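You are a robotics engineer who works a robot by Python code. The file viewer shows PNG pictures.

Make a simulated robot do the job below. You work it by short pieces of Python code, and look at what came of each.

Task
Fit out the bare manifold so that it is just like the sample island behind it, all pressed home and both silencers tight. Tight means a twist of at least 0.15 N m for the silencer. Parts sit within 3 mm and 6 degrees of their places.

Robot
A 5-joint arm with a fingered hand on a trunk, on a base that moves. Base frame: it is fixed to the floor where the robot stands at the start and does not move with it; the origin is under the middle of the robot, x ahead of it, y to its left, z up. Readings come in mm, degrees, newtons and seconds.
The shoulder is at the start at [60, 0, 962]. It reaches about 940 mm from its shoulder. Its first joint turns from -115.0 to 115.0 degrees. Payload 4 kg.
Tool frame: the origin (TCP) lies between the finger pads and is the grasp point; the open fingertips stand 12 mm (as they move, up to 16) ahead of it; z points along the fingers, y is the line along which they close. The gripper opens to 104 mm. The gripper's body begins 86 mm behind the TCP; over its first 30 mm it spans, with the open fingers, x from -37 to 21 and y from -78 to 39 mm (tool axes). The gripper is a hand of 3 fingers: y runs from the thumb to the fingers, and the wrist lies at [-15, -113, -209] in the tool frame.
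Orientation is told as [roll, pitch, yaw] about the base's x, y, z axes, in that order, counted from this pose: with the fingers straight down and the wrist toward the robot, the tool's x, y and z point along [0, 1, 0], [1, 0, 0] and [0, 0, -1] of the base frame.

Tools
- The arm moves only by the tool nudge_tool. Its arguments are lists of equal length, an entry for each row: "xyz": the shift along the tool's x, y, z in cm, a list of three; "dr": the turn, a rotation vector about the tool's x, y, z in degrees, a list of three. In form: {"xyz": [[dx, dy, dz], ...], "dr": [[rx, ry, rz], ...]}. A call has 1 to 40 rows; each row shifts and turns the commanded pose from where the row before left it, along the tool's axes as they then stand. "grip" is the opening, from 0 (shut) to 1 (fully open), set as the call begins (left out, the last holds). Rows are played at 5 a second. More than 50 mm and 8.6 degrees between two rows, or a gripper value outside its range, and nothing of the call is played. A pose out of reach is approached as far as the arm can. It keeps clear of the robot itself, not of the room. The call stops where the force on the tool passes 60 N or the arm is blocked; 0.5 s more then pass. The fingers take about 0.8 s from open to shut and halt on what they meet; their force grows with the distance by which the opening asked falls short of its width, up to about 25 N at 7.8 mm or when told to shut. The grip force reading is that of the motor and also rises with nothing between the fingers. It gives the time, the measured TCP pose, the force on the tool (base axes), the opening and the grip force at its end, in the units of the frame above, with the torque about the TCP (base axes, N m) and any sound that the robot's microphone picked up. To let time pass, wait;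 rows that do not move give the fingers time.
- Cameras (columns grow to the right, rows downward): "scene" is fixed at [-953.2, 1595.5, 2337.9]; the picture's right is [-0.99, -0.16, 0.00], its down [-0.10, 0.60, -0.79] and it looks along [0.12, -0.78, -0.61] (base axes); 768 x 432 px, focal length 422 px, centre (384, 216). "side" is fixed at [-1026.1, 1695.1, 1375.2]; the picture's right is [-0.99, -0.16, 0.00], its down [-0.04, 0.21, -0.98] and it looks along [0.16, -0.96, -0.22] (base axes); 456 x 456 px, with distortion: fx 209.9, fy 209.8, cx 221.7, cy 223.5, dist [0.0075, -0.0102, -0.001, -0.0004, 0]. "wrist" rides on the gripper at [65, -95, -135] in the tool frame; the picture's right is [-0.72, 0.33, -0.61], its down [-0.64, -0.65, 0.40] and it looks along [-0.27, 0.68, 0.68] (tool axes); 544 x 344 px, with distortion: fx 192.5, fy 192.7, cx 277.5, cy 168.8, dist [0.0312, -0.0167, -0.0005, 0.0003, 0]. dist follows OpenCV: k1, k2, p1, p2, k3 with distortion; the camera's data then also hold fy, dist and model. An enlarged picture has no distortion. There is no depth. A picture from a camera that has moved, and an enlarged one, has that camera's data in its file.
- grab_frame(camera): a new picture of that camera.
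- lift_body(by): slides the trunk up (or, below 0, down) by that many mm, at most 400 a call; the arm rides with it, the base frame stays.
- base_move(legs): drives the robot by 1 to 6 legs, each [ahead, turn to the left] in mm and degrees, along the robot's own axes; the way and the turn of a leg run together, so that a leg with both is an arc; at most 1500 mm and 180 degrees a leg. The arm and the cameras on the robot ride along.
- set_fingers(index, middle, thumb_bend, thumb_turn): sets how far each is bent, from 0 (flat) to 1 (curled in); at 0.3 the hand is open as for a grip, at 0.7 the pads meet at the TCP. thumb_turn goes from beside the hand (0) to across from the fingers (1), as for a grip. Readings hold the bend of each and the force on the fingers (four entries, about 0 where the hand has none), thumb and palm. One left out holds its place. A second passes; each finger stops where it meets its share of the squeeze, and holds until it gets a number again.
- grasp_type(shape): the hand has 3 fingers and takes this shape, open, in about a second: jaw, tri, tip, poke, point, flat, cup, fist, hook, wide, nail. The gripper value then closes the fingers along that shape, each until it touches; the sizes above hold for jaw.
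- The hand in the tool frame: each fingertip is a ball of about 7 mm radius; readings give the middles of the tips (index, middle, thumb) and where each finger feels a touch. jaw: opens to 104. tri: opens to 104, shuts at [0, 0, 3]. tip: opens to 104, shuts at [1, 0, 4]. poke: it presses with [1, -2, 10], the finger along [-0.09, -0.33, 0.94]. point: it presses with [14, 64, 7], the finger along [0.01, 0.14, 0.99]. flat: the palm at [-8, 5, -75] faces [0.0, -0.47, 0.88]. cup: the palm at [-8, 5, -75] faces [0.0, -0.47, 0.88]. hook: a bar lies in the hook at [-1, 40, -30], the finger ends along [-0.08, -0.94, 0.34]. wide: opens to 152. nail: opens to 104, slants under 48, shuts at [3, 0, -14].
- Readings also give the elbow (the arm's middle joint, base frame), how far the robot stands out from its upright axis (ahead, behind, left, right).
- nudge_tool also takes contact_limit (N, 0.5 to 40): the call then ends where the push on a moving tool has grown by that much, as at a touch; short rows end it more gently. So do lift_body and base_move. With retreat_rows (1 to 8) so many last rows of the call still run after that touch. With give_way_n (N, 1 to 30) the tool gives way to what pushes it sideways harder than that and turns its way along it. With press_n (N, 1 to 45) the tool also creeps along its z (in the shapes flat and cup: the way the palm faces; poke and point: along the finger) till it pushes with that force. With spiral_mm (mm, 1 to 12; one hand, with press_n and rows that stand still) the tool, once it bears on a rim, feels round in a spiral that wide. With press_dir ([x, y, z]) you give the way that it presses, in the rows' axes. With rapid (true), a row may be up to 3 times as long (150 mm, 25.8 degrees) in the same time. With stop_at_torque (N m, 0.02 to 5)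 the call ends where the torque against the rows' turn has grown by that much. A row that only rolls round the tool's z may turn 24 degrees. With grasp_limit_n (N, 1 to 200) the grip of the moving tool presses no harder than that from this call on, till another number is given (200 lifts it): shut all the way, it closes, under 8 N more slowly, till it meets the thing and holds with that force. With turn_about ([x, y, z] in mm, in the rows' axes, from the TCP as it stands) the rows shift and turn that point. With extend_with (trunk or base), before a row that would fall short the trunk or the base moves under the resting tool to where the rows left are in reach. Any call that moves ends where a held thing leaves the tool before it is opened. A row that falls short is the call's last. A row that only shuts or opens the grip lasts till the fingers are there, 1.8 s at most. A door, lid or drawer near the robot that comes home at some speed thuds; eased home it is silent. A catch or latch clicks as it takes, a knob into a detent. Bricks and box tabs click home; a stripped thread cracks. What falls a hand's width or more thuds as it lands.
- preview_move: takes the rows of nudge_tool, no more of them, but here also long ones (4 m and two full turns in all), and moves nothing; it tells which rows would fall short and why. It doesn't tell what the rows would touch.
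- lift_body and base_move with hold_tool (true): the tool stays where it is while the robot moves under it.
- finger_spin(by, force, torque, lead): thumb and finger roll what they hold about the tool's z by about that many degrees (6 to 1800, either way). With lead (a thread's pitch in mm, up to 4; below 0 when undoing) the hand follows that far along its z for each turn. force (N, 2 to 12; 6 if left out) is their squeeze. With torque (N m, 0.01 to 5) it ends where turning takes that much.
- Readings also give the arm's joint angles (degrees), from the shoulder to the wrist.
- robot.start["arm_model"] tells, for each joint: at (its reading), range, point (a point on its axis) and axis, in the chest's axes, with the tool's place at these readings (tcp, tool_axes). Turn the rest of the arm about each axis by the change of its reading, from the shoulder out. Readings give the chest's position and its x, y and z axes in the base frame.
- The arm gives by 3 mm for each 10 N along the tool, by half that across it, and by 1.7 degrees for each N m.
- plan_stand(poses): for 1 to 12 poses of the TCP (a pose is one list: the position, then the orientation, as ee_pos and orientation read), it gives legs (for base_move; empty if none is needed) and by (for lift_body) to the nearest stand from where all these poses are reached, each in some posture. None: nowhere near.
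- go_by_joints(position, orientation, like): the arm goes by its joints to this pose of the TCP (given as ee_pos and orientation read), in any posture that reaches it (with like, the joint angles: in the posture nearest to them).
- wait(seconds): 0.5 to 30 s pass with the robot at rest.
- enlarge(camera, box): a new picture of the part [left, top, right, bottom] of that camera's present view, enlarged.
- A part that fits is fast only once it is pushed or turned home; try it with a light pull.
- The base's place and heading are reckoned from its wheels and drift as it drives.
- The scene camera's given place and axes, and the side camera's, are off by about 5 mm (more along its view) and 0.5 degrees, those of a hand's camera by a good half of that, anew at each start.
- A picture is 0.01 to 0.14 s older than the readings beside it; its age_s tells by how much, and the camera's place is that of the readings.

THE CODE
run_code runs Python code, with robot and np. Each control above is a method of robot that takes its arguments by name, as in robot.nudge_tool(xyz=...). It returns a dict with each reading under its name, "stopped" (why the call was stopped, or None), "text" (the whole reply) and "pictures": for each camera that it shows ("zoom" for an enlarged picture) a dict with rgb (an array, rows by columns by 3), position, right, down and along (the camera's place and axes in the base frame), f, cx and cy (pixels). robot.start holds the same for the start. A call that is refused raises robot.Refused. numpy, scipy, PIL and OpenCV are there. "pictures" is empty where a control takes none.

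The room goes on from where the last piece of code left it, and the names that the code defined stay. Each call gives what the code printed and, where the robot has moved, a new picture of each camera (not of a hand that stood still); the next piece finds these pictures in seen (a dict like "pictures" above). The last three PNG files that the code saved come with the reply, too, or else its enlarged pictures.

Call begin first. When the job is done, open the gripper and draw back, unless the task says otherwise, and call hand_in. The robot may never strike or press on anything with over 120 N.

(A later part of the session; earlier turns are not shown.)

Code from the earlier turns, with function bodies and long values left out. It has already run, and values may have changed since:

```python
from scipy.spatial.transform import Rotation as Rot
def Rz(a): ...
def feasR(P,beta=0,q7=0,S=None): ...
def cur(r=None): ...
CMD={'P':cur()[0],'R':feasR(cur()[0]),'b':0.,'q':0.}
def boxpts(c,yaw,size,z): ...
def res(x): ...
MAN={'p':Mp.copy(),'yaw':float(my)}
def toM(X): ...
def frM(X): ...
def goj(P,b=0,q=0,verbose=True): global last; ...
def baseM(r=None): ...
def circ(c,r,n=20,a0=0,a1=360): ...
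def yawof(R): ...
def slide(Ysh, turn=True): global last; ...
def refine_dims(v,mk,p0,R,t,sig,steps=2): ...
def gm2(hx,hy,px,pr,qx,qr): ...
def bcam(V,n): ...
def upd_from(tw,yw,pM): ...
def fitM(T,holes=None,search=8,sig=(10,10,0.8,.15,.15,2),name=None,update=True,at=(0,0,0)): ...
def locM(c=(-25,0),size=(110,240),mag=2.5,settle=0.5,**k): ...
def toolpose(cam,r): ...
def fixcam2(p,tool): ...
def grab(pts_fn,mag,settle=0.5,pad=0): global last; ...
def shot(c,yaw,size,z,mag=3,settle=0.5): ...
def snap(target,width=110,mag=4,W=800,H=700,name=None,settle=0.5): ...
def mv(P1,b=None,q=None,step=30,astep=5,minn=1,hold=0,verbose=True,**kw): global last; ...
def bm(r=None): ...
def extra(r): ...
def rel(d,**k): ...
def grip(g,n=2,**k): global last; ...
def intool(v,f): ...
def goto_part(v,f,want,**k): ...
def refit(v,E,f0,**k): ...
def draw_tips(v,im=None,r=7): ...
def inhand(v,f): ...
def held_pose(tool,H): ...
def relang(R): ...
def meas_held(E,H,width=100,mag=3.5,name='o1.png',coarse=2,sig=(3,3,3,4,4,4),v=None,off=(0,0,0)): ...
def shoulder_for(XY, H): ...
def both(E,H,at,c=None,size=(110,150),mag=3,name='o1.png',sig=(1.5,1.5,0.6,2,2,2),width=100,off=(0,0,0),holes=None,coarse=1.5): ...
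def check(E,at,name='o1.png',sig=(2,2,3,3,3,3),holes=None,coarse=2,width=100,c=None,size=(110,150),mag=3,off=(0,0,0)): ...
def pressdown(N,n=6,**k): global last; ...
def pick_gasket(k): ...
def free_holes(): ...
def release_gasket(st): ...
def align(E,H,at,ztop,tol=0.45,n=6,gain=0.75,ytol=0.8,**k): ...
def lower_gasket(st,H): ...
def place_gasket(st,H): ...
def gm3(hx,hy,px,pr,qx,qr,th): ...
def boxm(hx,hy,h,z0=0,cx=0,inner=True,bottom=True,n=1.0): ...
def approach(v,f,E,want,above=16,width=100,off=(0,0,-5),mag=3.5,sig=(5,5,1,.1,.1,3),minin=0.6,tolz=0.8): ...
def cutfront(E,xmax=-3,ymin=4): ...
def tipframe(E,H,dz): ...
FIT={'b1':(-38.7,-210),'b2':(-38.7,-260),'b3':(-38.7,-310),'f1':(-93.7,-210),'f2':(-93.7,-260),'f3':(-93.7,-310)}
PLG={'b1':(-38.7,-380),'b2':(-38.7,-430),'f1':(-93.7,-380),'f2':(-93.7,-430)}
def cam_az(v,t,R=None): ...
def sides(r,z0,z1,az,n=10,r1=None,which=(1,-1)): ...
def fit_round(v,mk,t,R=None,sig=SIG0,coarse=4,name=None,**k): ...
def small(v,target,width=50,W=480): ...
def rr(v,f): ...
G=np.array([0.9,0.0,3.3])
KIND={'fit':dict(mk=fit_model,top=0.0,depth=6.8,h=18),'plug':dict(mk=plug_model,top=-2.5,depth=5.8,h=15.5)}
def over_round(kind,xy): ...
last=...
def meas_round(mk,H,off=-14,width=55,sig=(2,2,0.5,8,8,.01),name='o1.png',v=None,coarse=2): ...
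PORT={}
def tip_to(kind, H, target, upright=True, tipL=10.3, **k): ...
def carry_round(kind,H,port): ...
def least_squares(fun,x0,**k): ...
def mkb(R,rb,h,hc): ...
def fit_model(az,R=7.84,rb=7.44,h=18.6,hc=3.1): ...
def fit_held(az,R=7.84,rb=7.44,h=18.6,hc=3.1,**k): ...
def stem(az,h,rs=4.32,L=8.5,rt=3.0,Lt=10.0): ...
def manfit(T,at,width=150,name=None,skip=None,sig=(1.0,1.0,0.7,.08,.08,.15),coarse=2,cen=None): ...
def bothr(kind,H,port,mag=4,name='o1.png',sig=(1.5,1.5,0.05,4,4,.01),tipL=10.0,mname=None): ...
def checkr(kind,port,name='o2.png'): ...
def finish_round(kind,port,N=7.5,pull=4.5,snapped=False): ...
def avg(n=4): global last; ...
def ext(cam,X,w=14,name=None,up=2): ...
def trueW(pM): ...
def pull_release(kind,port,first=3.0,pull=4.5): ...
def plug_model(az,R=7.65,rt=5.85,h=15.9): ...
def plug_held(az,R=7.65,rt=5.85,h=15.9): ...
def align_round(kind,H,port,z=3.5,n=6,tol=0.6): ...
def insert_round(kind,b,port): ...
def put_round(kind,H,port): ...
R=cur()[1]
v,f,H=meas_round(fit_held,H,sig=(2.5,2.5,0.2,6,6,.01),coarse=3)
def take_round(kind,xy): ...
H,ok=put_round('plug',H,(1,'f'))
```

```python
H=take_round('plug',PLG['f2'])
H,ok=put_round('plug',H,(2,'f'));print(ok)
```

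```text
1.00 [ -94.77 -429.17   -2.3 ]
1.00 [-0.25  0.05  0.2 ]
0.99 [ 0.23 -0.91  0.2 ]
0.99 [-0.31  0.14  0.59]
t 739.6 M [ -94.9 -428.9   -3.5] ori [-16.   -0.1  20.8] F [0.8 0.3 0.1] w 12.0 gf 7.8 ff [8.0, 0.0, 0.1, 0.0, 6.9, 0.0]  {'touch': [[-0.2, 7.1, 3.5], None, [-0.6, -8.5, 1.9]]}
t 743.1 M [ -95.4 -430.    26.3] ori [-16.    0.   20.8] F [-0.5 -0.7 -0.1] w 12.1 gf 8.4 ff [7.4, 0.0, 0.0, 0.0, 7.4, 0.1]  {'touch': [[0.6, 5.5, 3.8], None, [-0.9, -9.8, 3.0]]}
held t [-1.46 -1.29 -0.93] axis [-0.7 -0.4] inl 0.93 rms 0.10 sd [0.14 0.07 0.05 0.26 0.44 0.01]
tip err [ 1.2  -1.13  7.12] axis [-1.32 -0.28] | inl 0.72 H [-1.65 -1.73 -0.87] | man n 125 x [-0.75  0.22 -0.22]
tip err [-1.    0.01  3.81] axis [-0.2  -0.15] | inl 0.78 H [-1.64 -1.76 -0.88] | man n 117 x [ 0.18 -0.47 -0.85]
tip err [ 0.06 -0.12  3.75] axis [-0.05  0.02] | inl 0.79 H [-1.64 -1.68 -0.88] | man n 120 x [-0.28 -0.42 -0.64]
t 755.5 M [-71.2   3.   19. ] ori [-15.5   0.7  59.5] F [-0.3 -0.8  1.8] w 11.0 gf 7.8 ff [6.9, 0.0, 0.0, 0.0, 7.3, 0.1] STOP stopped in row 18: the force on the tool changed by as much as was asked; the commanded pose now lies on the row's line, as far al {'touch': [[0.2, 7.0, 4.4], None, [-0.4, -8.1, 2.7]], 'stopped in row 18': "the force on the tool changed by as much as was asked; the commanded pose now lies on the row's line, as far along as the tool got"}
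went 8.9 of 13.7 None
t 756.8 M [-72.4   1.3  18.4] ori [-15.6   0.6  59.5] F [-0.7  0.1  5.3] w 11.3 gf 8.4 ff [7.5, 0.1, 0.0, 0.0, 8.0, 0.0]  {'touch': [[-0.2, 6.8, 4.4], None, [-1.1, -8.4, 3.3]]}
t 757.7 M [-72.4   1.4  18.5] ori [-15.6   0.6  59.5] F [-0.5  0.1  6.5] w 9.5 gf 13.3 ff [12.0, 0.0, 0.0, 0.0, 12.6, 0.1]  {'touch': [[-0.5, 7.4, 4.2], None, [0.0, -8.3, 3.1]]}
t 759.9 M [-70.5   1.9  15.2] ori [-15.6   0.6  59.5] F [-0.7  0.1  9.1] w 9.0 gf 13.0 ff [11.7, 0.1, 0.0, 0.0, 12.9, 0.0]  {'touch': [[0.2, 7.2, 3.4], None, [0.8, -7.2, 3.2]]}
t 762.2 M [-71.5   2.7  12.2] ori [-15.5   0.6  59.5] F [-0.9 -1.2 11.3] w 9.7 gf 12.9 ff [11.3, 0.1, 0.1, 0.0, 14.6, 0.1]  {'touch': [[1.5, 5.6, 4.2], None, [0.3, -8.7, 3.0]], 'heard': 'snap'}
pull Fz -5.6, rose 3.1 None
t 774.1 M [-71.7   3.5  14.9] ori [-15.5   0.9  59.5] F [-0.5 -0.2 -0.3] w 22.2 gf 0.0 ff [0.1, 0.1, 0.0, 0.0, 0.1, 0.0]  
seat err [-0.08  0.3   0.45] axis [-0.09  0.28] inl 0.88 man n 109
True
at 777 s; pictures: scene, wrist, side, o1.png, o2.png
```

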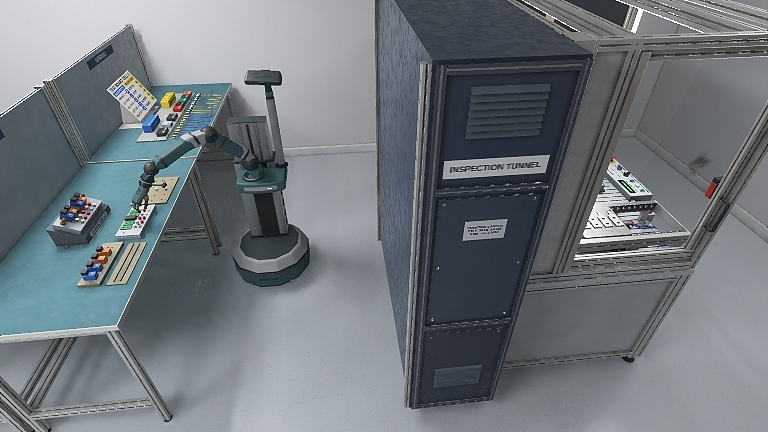

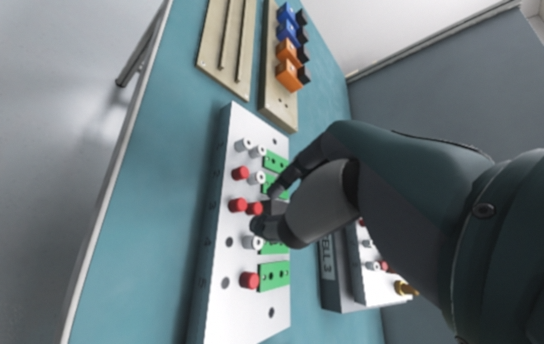

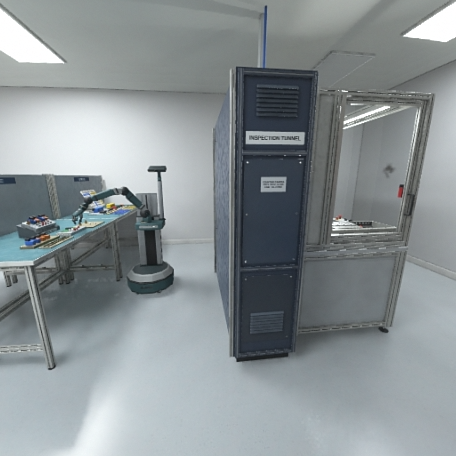

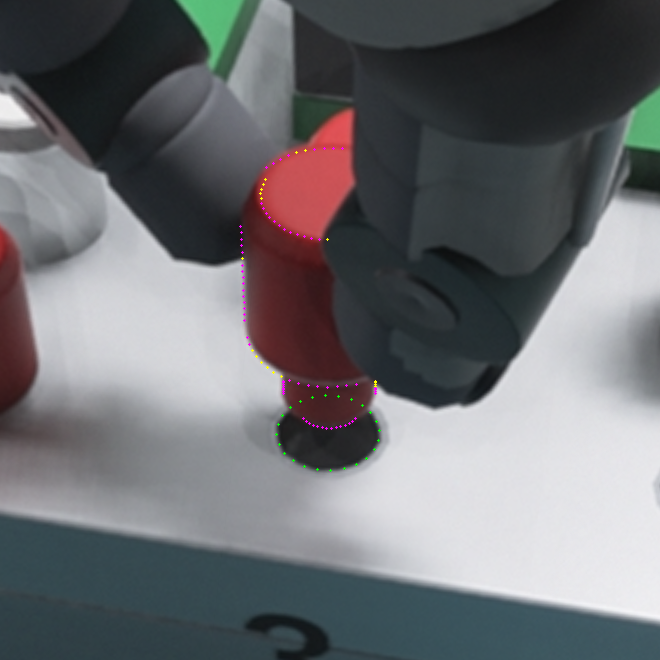

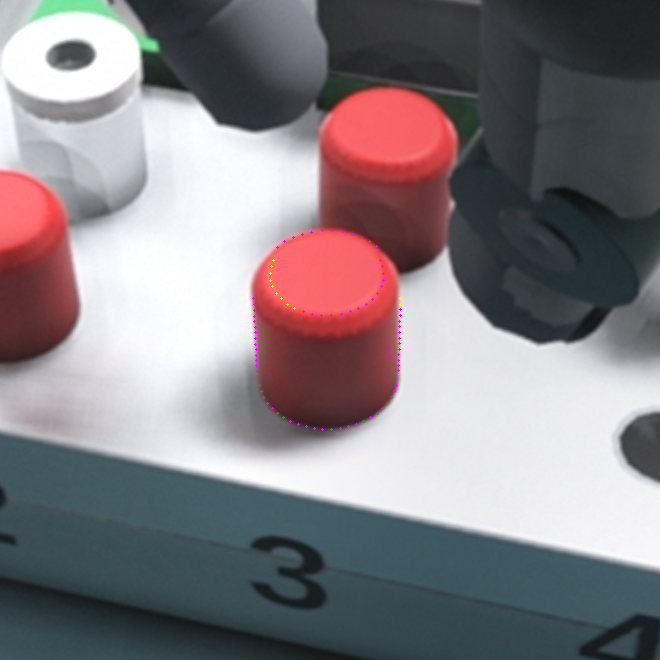

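```python
H=take_round('fit',FIT['b3'])
H,ok=put_round('fit',H,(3,'f'));print(ok)
```

```text
0.90 [ -39.74 -309.56    0.3 ]
0.91 [0.24 0.4  0.67]
0.90 [ 0.38 -0.2   0.07]
t 787.7 M [ -39.6 -308.7   -2.4] ori [-15.6   0.   32.4] F [0.5 0.6 0.3] w 11.2 gf 3.6 ff [3.9, 0.0, 0.0, 0.0, 2.4, 0.0]  {'touch': [[0.3, 6.2, 4.6], None, [-2.6, -9.8, 2.9]]}
Traceback (most recent call last):
  File "code80", line 1, in <module>
    H=take_round('fit',FIT['b3'])
  File "code78", line 4, in take_round
    ff=last['finger forces'];assert ff[0]>3 and ff[4]>3 and last['gripper_width']>4
                                    ^^^^^^^^^^^^^^^^^^^^^^^^^^^^^^^^^^^^^^^^^^^^^^^
AssertionError
at 788 s; pictures: scene, wrist, side, o1.png
```

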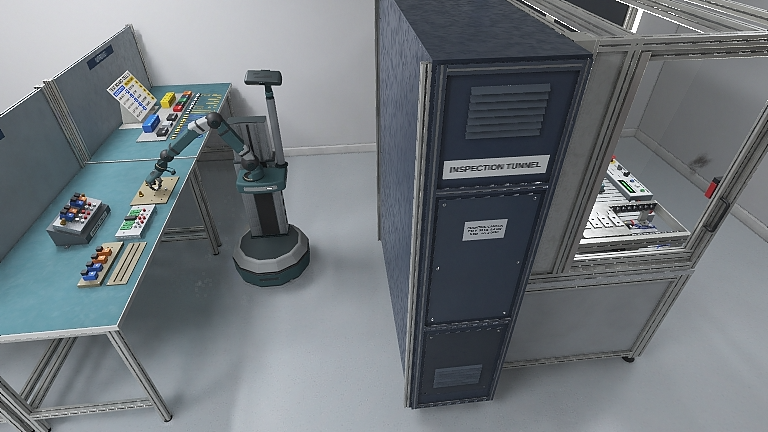

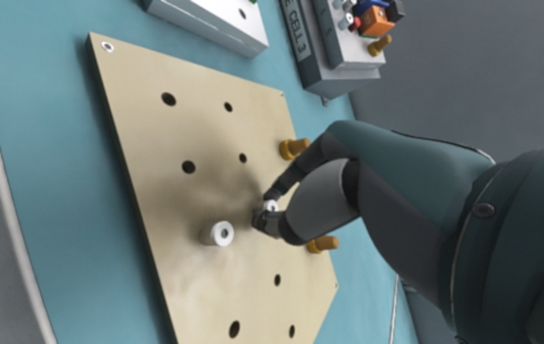

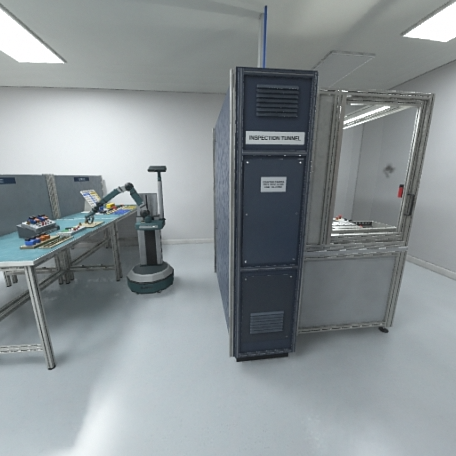

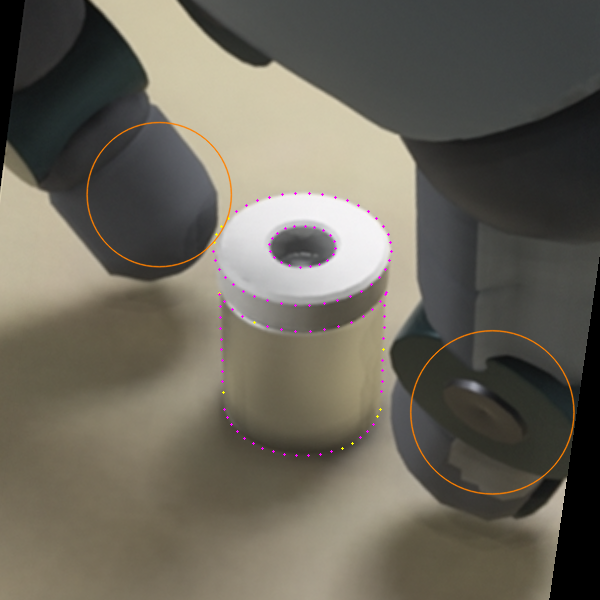

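```python
def regrip_round(kind,xy,d=(0,0,0)):
    K=KIND[kind]
    grip(0.25,n=3);rel(d,hold=1,verbose=False)
    t=frM([xy[0],xy[1],K['top']]);v=snap(t-[0,0,8],55,6,600,600);f=fit_round(v,K['mk'],t,coarse=3,name=True);print(f['inl'],intool(v,f)[0]-(G+v['tool'][1].T@np.array([0,0,K['depth']])))
    H=inhand(v,f)
    grip(0.0,n=12,grasp_limit_n=8)
    ff=last['finger forces'];assert ff[0]>3 and ff[4]>3 and last['gripper_width']>4
    r=rel([0,0,8],step=1,contact_limit=6,verbose=False);assert not r['stopped']
    r=rel([0,0,22],step=4);assert last['gripper_width']>4 and last['finger forces'][0]>2.5
    v,f,H=meas_round(K['held'],H,sig=(2.5,2.5,0.05,6,6,.01),coarse=3)
    assert f['inl']>0.55
    return H
H=regrip_round('fit',FIT['b3'],(-0.5,-0.4,-0.9))
H,ok=put_round('fit',H,(3,'f'));print(ok)
```

```text
t 789.2 M [ -39.7 -309.1   -2.5] ori [-15.6   0.   32.4] F [-0.1  0.5  0.2] w 25.4 gf 0.0 ff [0.0, 0.0, 0.0, 0.0, 0.0, 0.0]  
0.8103448275862069 [-0.27 -1.33 -0.9 ]
t 793.2 M [ -39.8 -309.    -4. ] ori [-15.6   0.   32.4] F [0.7 0.4 0.1] w 9.1 gf 7.5 ff [8.1, 0.0, 0.1, 0.0, 6.9, 0.0]  {'touch': [[-0.8, 5.9, 4.2], None, [-0.9, -9.6, 3.3]]}
t 797.0 M [ -40.8 -310.4   25.8] ori [-15.6   0.   32.4] F [ 0.7  0.4 -0.5] w 7.9 gf 7.8 ff [7.3, 0.0, 0.0, 0.0, 7.0, 0.0]  {'touch': [[0.2, 7.6, 4.8], None, [-1.0, -8.0, 3.2]]}
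held t [-1.42 -1.34 -4.3 ] axis [ 0.48 -0.08] inl 0.92 rms 0.09 sd [0.1  0.06 0.05 0.23 0.31 0.01]
tip err [ 0.48 -0.17  7.94] axis [ 0.1  -0.24] | inl 0.81 H [-1.72 -1.67 -4.21] | man n 94 x [ 0.05 -0.38  0.15]
tip err [ 0.36 -0.12  3.86] axis [ 0.61 -0.33] | inl 0.85 H [-1.69 -1.68 -4.22] | man n 94 x [ 0.08 -0.07 -0.18]
t 808.3 M [-71.2 -34.8  12.9] ori [-15.9  -0.4  57. ] F [-0.1 -1.1  1.9] w 10.5 gf 8.1 ff [7.5, 0.0, 0.0, 0.0, 7.8, 0.1]  {'touch': [[-0.2, 6.2, 4.3], None, [-0.1, -7.6, 2.8]]}
went 14.5 of 13.9 None
t 809.7 M [-70.8 -34.5  12.4] ori [-15.9  -0.6  57. ] F [-0.9 -1.1  6.5] w 8.6 gf 7.8 ff [7.6, 0.1, 0.0, 0.0, 8.8, 0.0]  {'touch': [[0.8, 7.2, 3.4], None, [0.4, -9.4, 3.1]], 'heard': 'snap'}
pull Fz -4.8, rose 2.1 None
t 817.6 M [-71.1 -36.3  14.2] ori [-15.9  -0.4  56.9] F [-0.3  0.3 -0.1] w 21.6 gf 0.0 ff [0.1, 0.1, 0.0, 0.1, 0.1, 0.0]  
seat err [ 0.05 -0.03 -0.13] axis [-0.11 -0.09] inl 0.94 man n 103
True
at 821 s; pictures: scene, wrist, side, o1.png, o2.png
```

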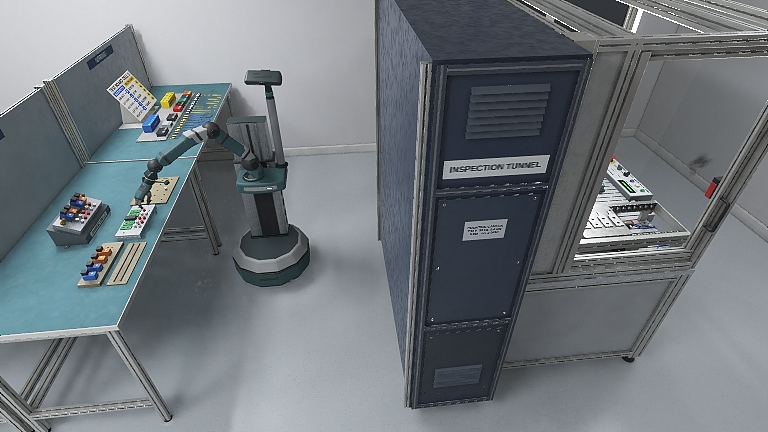

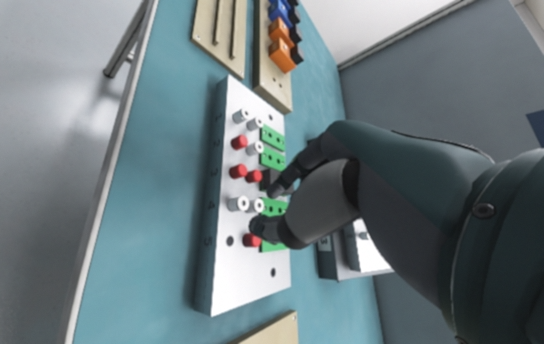

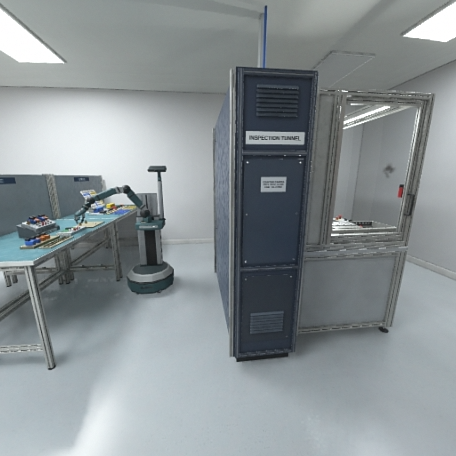

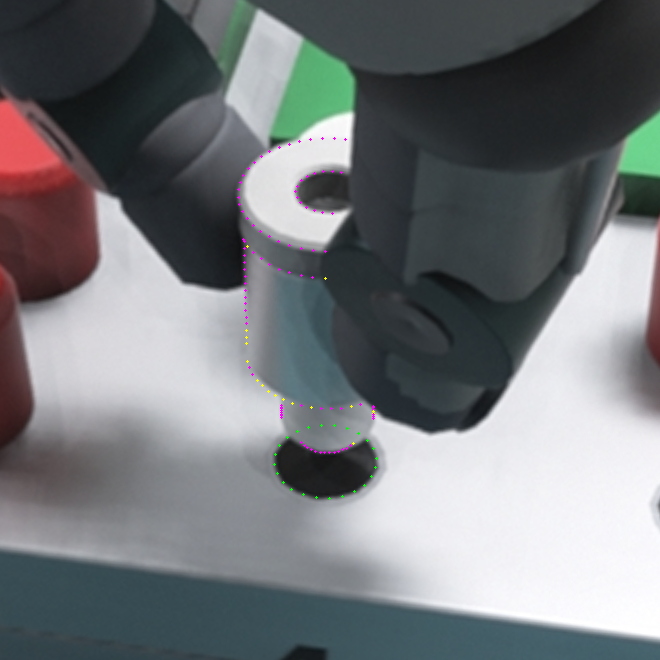

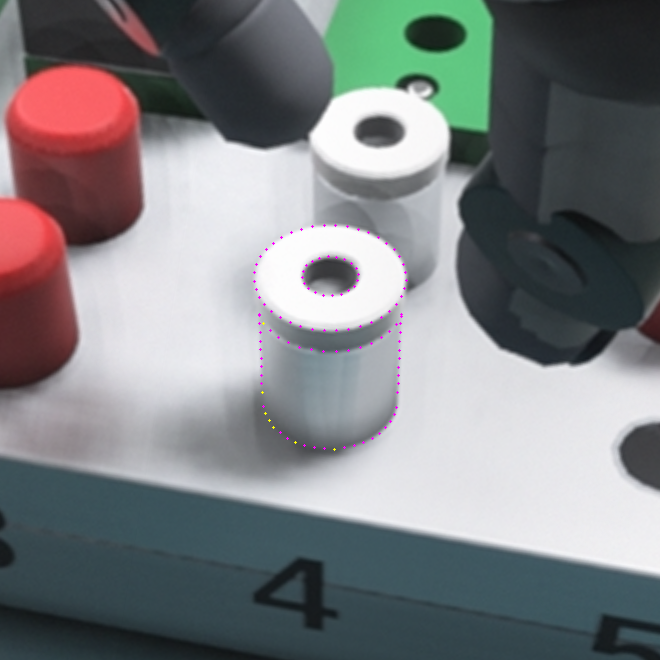

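```python
KIND['fit']['depth']=7.7
H=take_round('fit',FIT['f3'])
H,ok=put_round('fit',H,(4,'f'));print(ok)
```

```text
0.91 [ -93.72 -310.75    0.3 ]
0.91 [0.66 0.14 0.36]
0.92 [ 0.46 -0.79 -1.37]
0.92 [-0.21  0.42  0.4 ]
t 832.0 M [ -95.4 -309.5   -4. ] ori [-15.7  -0.1  33.9] F [1.  0.8 0.3] w 9.8 gf 3.2 ff [4.4, 0.1, 0.0, 0.1, 2.7, 0.0]  {'touch': [[0.5, 5.6, 5.1], None, [-0.6, -9.1, 2.0]]}
Traceback (most recent call last):
  File "code82", line 2, in <module>
    H=take_round('fit',FIT['f3'])
  File "code78", line 4, in take_round
    ff=last['finger forces'];assert ff[0]>3 and ff[4]>3 and last['gripper_width']>4
                                    ^^^^^^^^^^^^^^^^^^^^^^^^^^^^^^^^^^^^^^^^^^^^^^^
AssertionError
at 832 s; pictures: scene, wrist, side, o1.png
```

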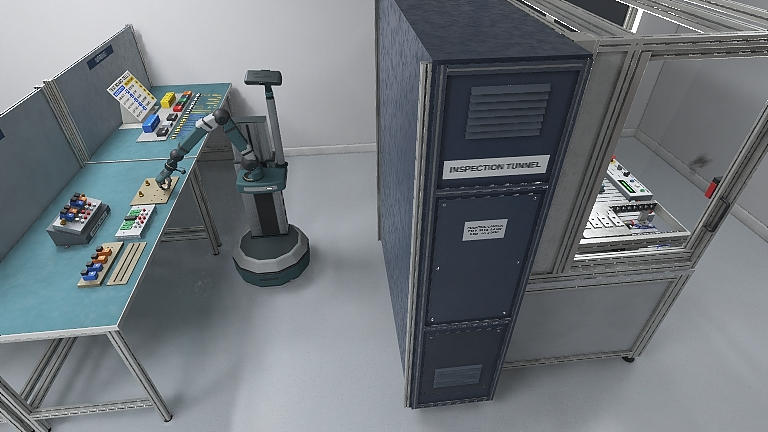

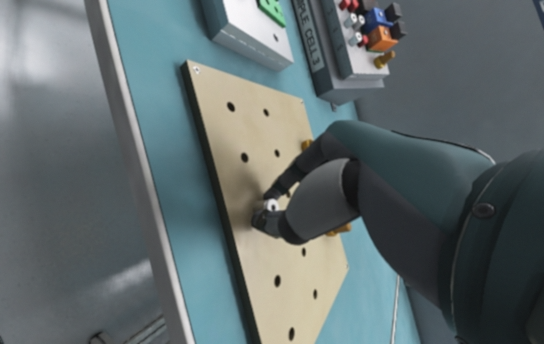

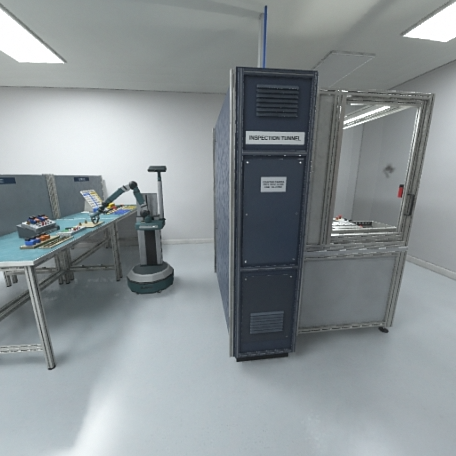

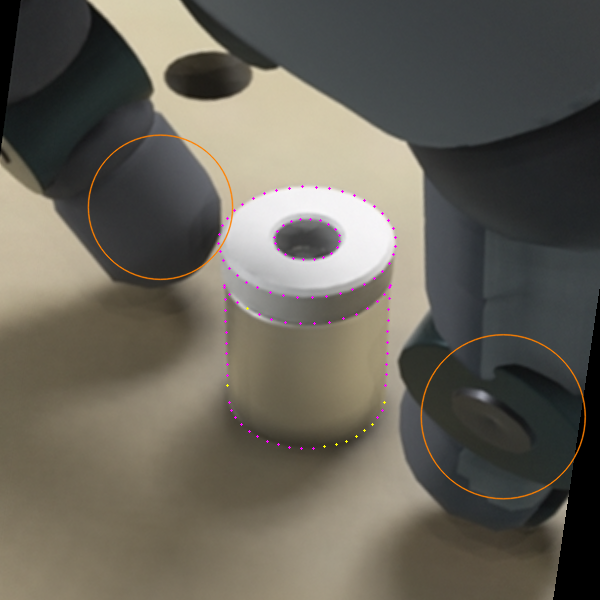

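```python
H=regrip_round('fit',FIT['f3'],(0.9,0.6,0))
H,ok=put_round('fit',H,(4,'f'));print(ok)
```

```text
t 833.7 M [ -95.7 -309.9   -4.1] ori [-15.7   0.   33.9] F [0.5 0.2 0.1] w 27.4 gf 0.0 ff [0.1, 0.0, 0.0, 0.0, 0.0, 0.1]  
0.8448275862068966 [-0.68 -1.67 -0.35]
t 838.1 M [ -94.  -308.4   -4.7] ori [-15.6  -0.1  34. ] F [0.1 0.1 0.1] w 13.0 gf 8.4 ff [7.0, 0.1, 0.0, 0.0, 6.4, 0.0]  {'touch': [[-0.8, 6.2, 3.5], None, [-1.2, -8.7, 3.8]]}
t 841.7 M [ -93.5 -307.3   26.3] ori [-15.7  -0.1  34. ] F [-1.1  0.1  0.3] w 13.0 gf 8.0 ff [7.0, 0.0, 0.0, 0.0, 6.5, 0.1]  {'touch': [[0.1, 5.8, 4.0], None, [-1.2, -7.6, 3.5]]}
held t [-2.85 -1.24 -4.19] axis [ 1.06 -1.32] inl 0.92 rms 0.09 sd [0.1  0.06 0.05 0.23 0.31 0.01]
tip err [-0.31  0.35  7.39] axis [ 2.01 -0.46] | inl 0.84 H [-3.08 -1.19 -4.13] | man n 100 x [ 1.08 -0.58 -0.44]
tip err [-0.49 -0.64  4.33] axis [ 2.1  -0.45] | inl 0.80 H [-3.07 -1.19 -4.13] | man n 98 x [ 0.05 -0.94  0.24]
tip err [-0.09  0.43  3.84] axis [ 2.13 -0.47] | inl 0.79 H [-3.11 -1.17 -4.12] | man n 101 x [-0.03 -0.6  -0.56]
t 853.8 M [-71.  -72.8  13.6] ori [-15.6   0.2  54.1] F [-1.1  0.3  1.3] w 11.4 gf 8.2 ff [6.5, 0.0, 0.0, 0.0, 7.3, 0.1] STOP stopped in row 23: the force on the tool changed by as much as was asked; the commanded pose now lies on the row's line, as far al {'touch': [[0.6, 5.8, 3.1], None, [-0.6, -8.3, 3.1]], 'heard': 'snap', 'stopped in row 23': "the force on the tool changed by as much as was asked; the commanded pose now lies on the row's line, as far along as the tool got"}
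went 13.3 of 13.8 snap
t 855.1 M [-70.3 -72.6  12.6] ori [-15.7  -0.4  54.3] F [-3.5 -0.   5.4] w 11.4 gf 8.7 ff [6.8, 0.0, 0.1, 0.0, 8.8, 0.1]  {'touch': [[0.4, 5.4, 3.6], None, [-1.1, -8.4, 2.7]]}
pull Fz -3.2, rose 1.7 None
t 862.0 M [-69.7 -73.   14.7] ori [-15.8  -0.2  54.3] F [-1.3  0.5 -0.5] w 21.1 gf 0.1 ff [0.0, 0.0, 0.1, 0.0, 0.1, 0.1]  
seat err [ 0.01  0.12 -0.04] axis [-0.17 -0.32] inl 0.94 man n 97
True
at 865 s; pictures: scene, wrist, side, o1.png, o2.png
```

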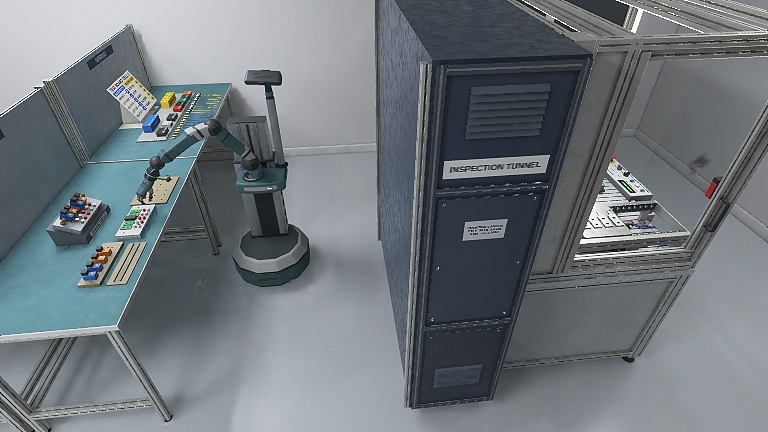

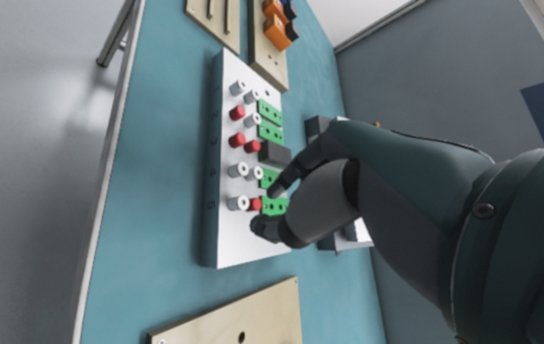

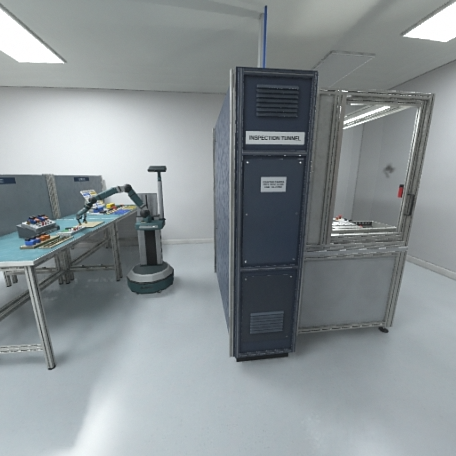

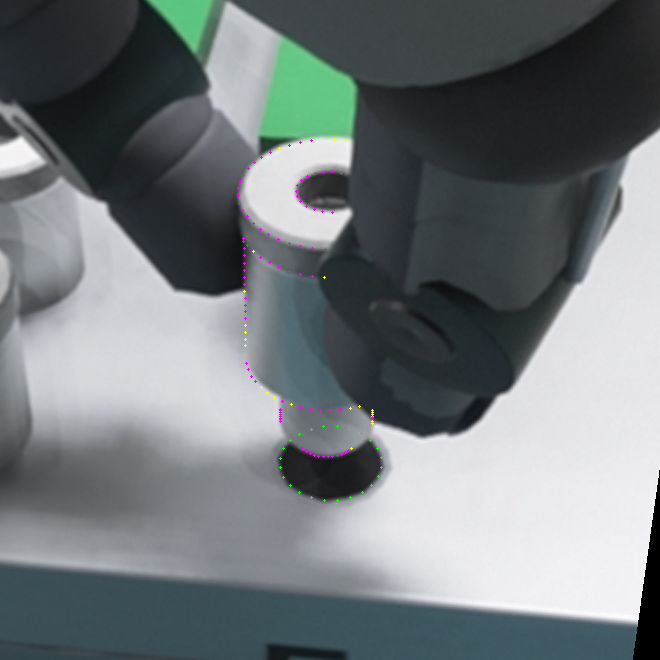

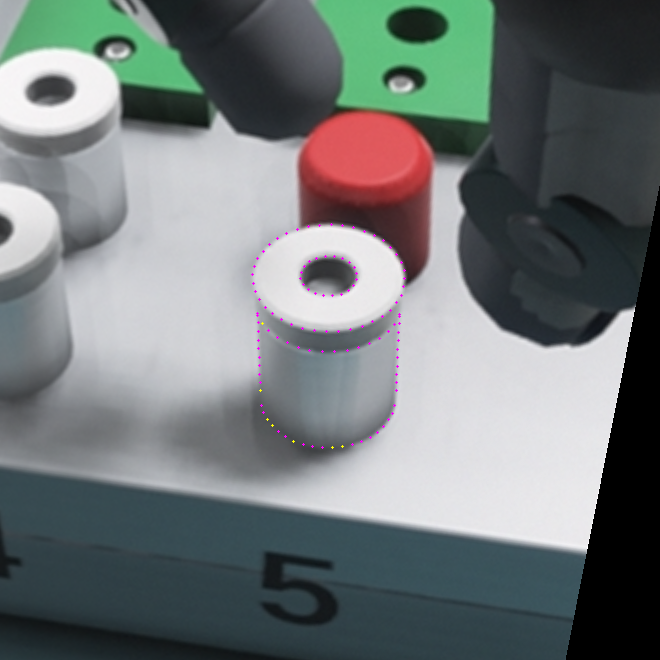

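```python
mv(frM([-70,-100,85]),verbose=False);mv(frM([-70,-330,85]),b=0,q=0,verbose=False)
slide(-150)
goj(frM([-90,-60,75]),verbose=False)
def relocate(at=(-55,0),coarse=9,name='o1.png',mag=3):
    T,tool=grab(lambda cam:boxpts(frM([-55,float(np.clip(at[1],-40,40)),10]),MAN['yaw'],(60,170),MAN['p'][2]+10),mag)
    m=manfit(T,at,width=190,name=name,sig=(10,10,.7,.08,.08,1.5),coarse=coarse);print('reloc',m['x'],m['n'],'%.2f'%m['rms'])
    a=np.array([at[0],at[1],0.]);upd_from(m['R']@a+m['t'],yawof(m['R']),a);return m
m=relocate();m=relocate(coarse=2);print(baseM())
```

```text
slide -> (array([-604.2 , -213.61]), array([-604.79, -153.62]), np.float64(90.56358382445529)) None
reloc [-1.58 -0.17  0.27  0.01  0.    0.21] 165 0.12
reloc [-0.02 -0.02  0.32  0.01  0.   -0.01] 158 0.11
(array([-603.36, -211.13]), array([-603.68, -151.13]), np.float64(90.300364515626))
at 872 s; pictures: scene, wrist, side, o1.png
```

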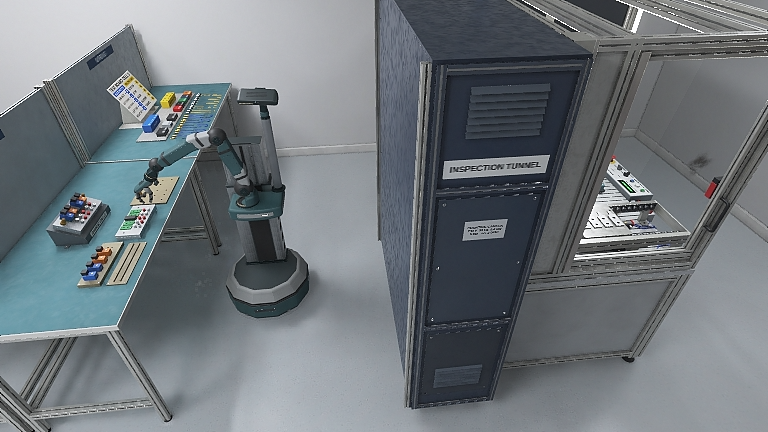

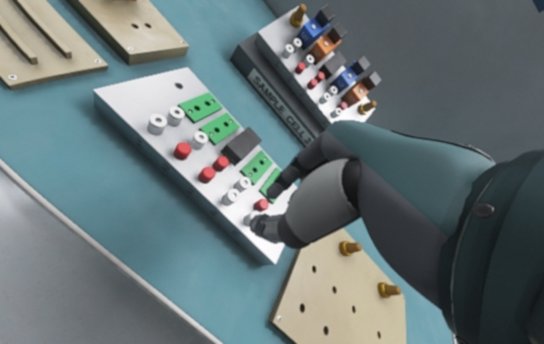

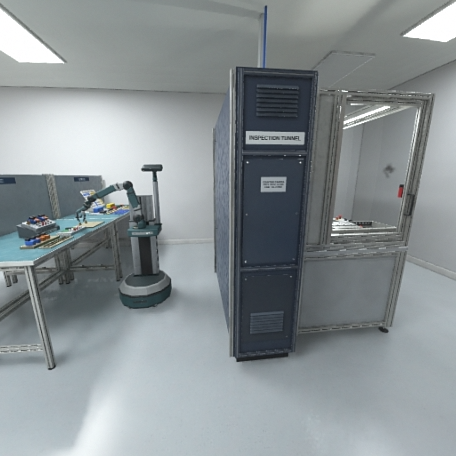

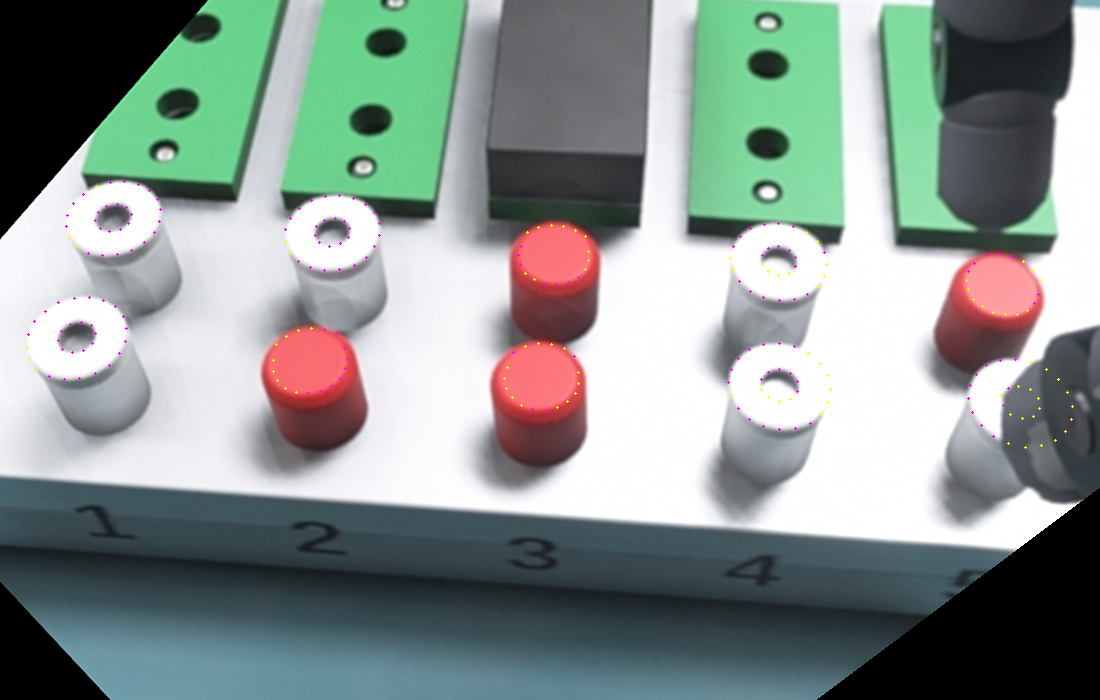

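```python
last=robot.grasp_type(shape='poke')
def poke(pM,N=18,off=(3.8,1.4,10)):
    X=frM(pM);P=X.copy()
    for i in range(3): P=X-feasR(P,0,0)@np.array(off)
    mv(P+[0,0,max(22,CMD['P'][2]-P[2])],b=0,q=0,step=20,verbose=False);mv(P+[0,0,7],step=5,verbose=False)
    r=rel([0,0,-12],step=1,contact_limit=2.5,verbose=False);z0=toM(r['ee_pos'])[2]
    r=pressdown(N,n=12);print('   touched at',z0.round(1))
    rel([0,0,30],step=6,verbose=False)
for port in [(4,'b'),(2,'b'),(2,'f'),(1,'f')]:
    xy=PORT[port][0];poke([xy[0],xy[1],16])
last=robot.grasp_type(shape='tip');grip(0.5,n=1)
mv(frM([-95,-55,60]),verbose=False)
for port in [(2,'b'),(2,'f'),(1,'f')]: _=checkr('plug',port,name='o%d.png'%(port[0]+(port[1]=='b')))
```

```text
t 882.6 M [-46.5 -76.8  26.1] ori [ 0.  -0.7  5.8] F [ 1.3 -2.1 16.2] w 0.0 gf 0.0 ff [19.1, 0.0, 0.0, 0.1, 0.0, 0.0]  {'touch': [[4.8, 1.3, 11.4], None, None]}
   touched at 25.5
t 890.6 M [-47.   -4.6  25.2] ori [ 0.1 -0.9 13.1] F [ 1.2 -2.  16.6] w 0.0 gf 0.2 ff [16.8, 0.1, 0.0, 0.0, 0.0, 0.0]  {'touch': [[5.5, 2.8, 9.7], None, None]}
   touched at 25.4
t 898.4 M [-72.1  -5.2  25.5] ori [ 0.1 -0.8 13.8] F [ 1.3 -2.6 16.5] w 0.0 gf 0.1 ff [17.9, 0.0, 0.0, 0.0, 0.0, 0.0]  {'touch': [[5.2, 3.1, 11.5], None, None]}
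   touched at 25.6
t 906.4 M [-69.9  33.   24.9] ori [ 0.2 -0.9 17. ] F [ 4.4 -0.  16.2] w 0.0 gf 0.0 ff [18.3, 0.0, 0.1, 0.0, 0.0, 0.0]  {'touch': [[5.5, 4.2, 11.1], None, None]}
   touched at 27.6
t 910.3 M [-71.2  33.2  47.2] ori [-0.2 -0.2 17.6] F [ 0.2 -0.1  0.1] w 47.2 gf 0.1 ff [0.0, 0.1, 0.1, 0.0, 0.1, 0.0]  
seat err [-0.   -0.05 -0.56] axis [-1.01 -0.1 ] inl 0.78 man n 124
seat err [-0.02  0.03 -0.15] axis [-0.32 -0.07] inl 0.98 man n 127
seat err [-0.02  0.01 -0.59] axis [-0.76 -0.37] inl 0.88 man n 128
at 913 s; pictures: scene, wrist, side, o3.png, o2.png, o1.png
```

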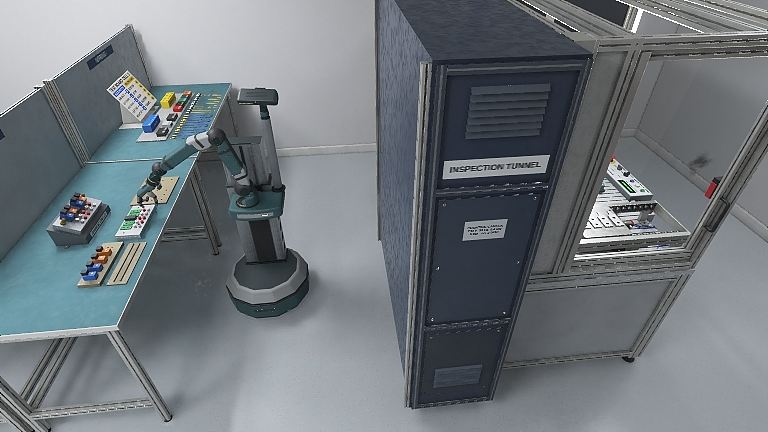

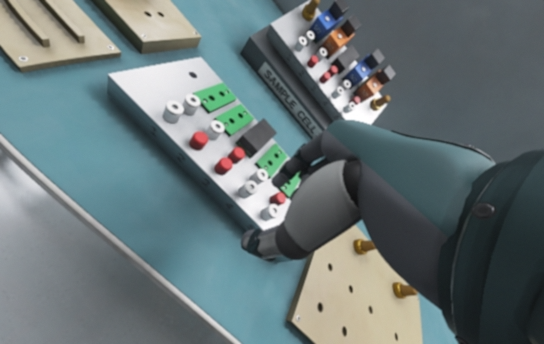

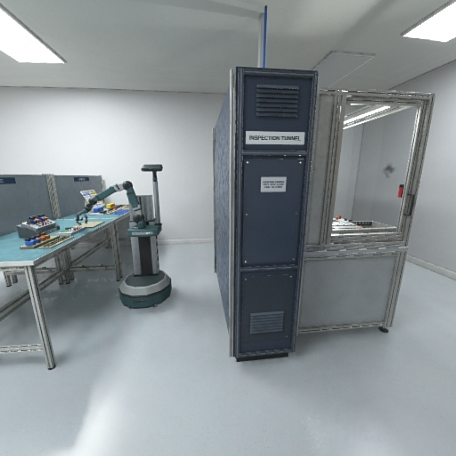

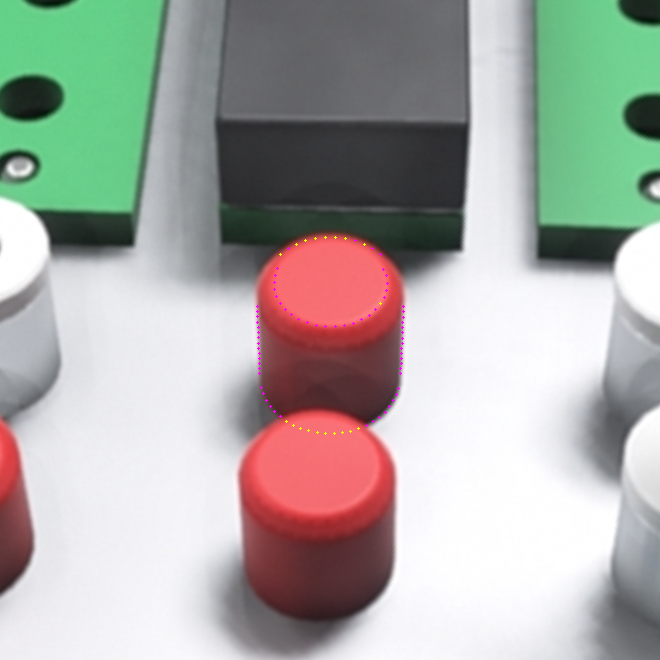

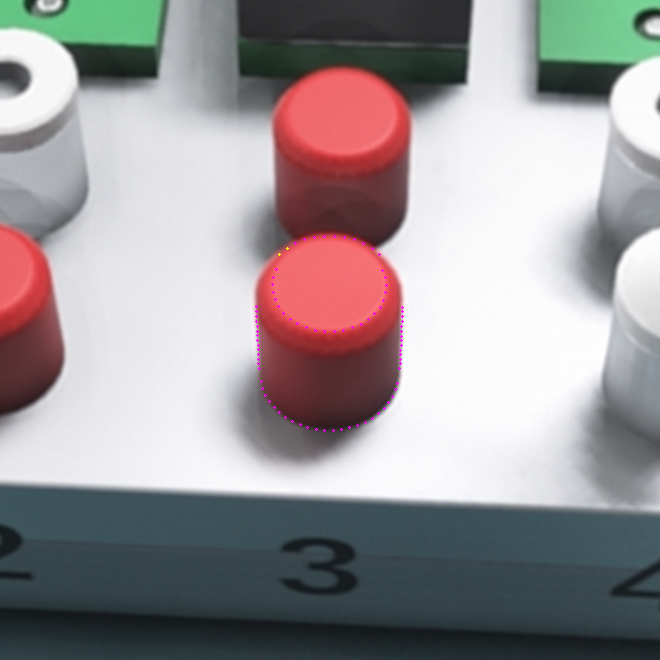

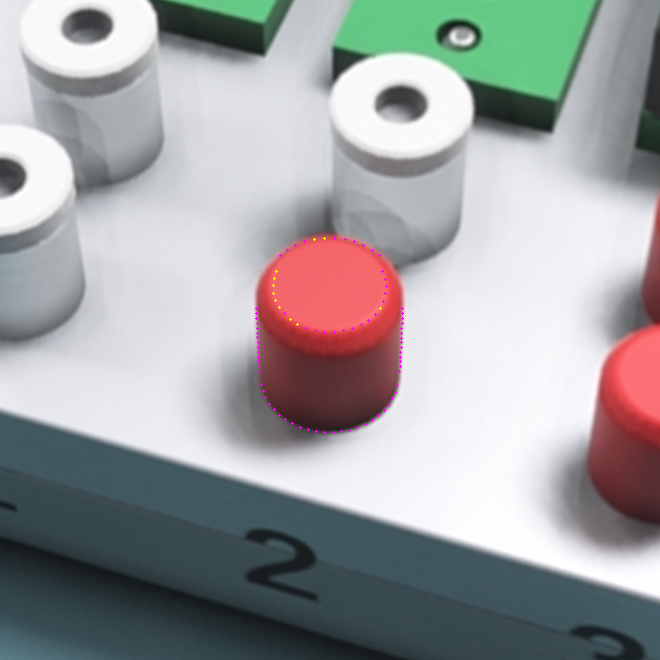

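```python
mv(frM([-20,-200,70]),verbose=False,grip=0.42)
mv(frM([5,-275,55]))
SIL={1:(36.6,-260),2:(36.6,-380)}
v=snap(frM([36.6,-260,-3]),60,6,780,780,name='o1.png')
```

```text
t 915.9 M [   6.5 -274.4   45.8] ori [  0.    0.3 -13. ] F [-0.5 -0.6 -0.3] w 44.1 gf 0.1 ff [0.1, 0.0, 0.1, 0.0, 0.0, 0.1]
at 916 s; pictures: scene, wrist, side, o1.png
```

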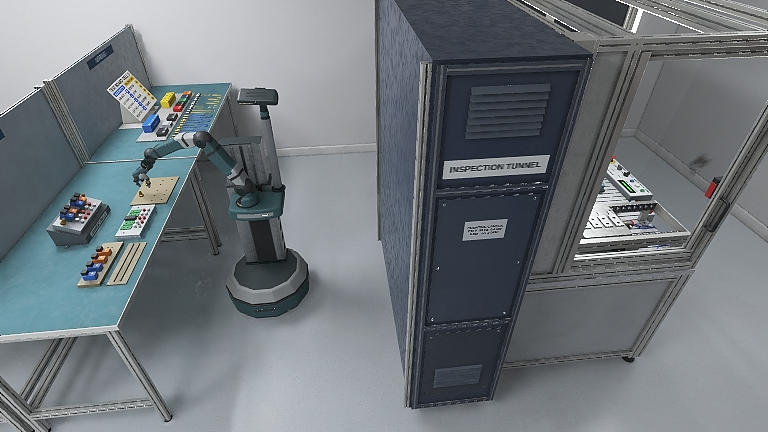

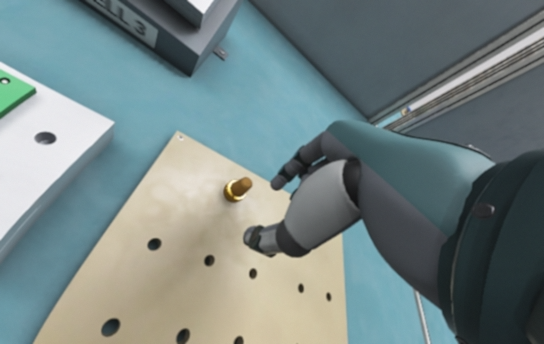

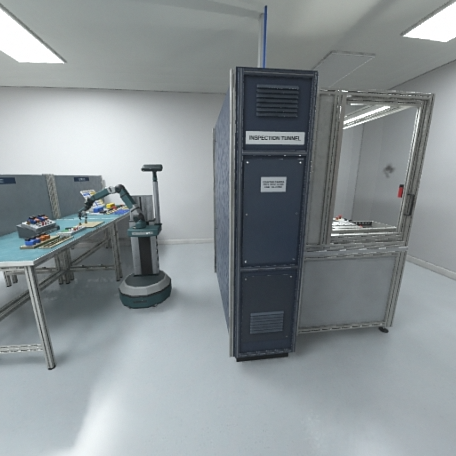

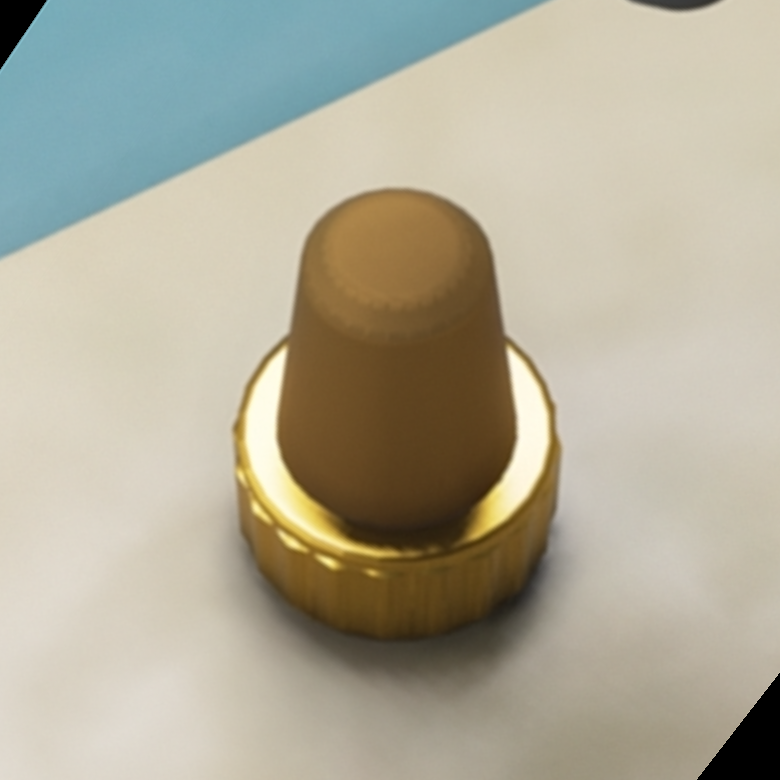

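```python
def sil_model(az,R=12.3,hr=10.3,rc=9.2,rt=7.0,ht=21,held=False):
    E=[circ((0,0,-0.3),R,30,az-125,az+133),circ((0,0,0),rc,20,az-80,az+88),sides(rc-(rc-rt)*0.12,ht*0.12,ht*.95,az,n=16,r1=rt+(rc-rt)*.05),circ((0,0,ht+0.9),rt-0.55,14,az+120,az+249),circ((0,0,-hr),R,22,az-75,az+82)]
    return np.vstack(E)
tS=frM([36.6,-260,-8])
f=fit_round(v,sil_model,tS,coarse=4,name='o1.png');print(toM(f['t']),f['inl'])
az=cam_az(v,f['t'])
p,rms=refine_dims(v,lambda R,hr,rc,rt,ht:sil_model(az,R,hr,rc,rt,ht),[12.3,10.3,9.2,7.0,21],f['R'],f['t'],(3,3,.01,.01,.01,.01),steps=2);print(p,rms)
goj(frM([36.6,-260,48]))
v2=snap(frM([36.6,-260,-3]),60,6,780,780)
f2=fit_round(v2,lambda a:sil_model(a,*p),tS,coarse=4,name='o2.png');print(toM(f2['t']),f2['inl'])
```

```text
[  36.18 -260.28   -8.  ] 0.6864406779661016
[12.01 11.74  9.44  7.13 20.64] 0.12168831677006814
t 917.3 pos [823.3, -188.0, 938.8] ori [-0.1, 0.1, 8.7] F [0.2, -0.8, 0.0] M [-0.01, -0.02, 0.0] w 44.1 gf 0.1 stop None
   want [ 823.21 -187.87  939.06] [0.   0.   8.66]
[  36.31 -260.72   -8.  ] 0.8050847457627118
at 918 s; pictures: scene, wrist, side, o1.png, o2.png
```

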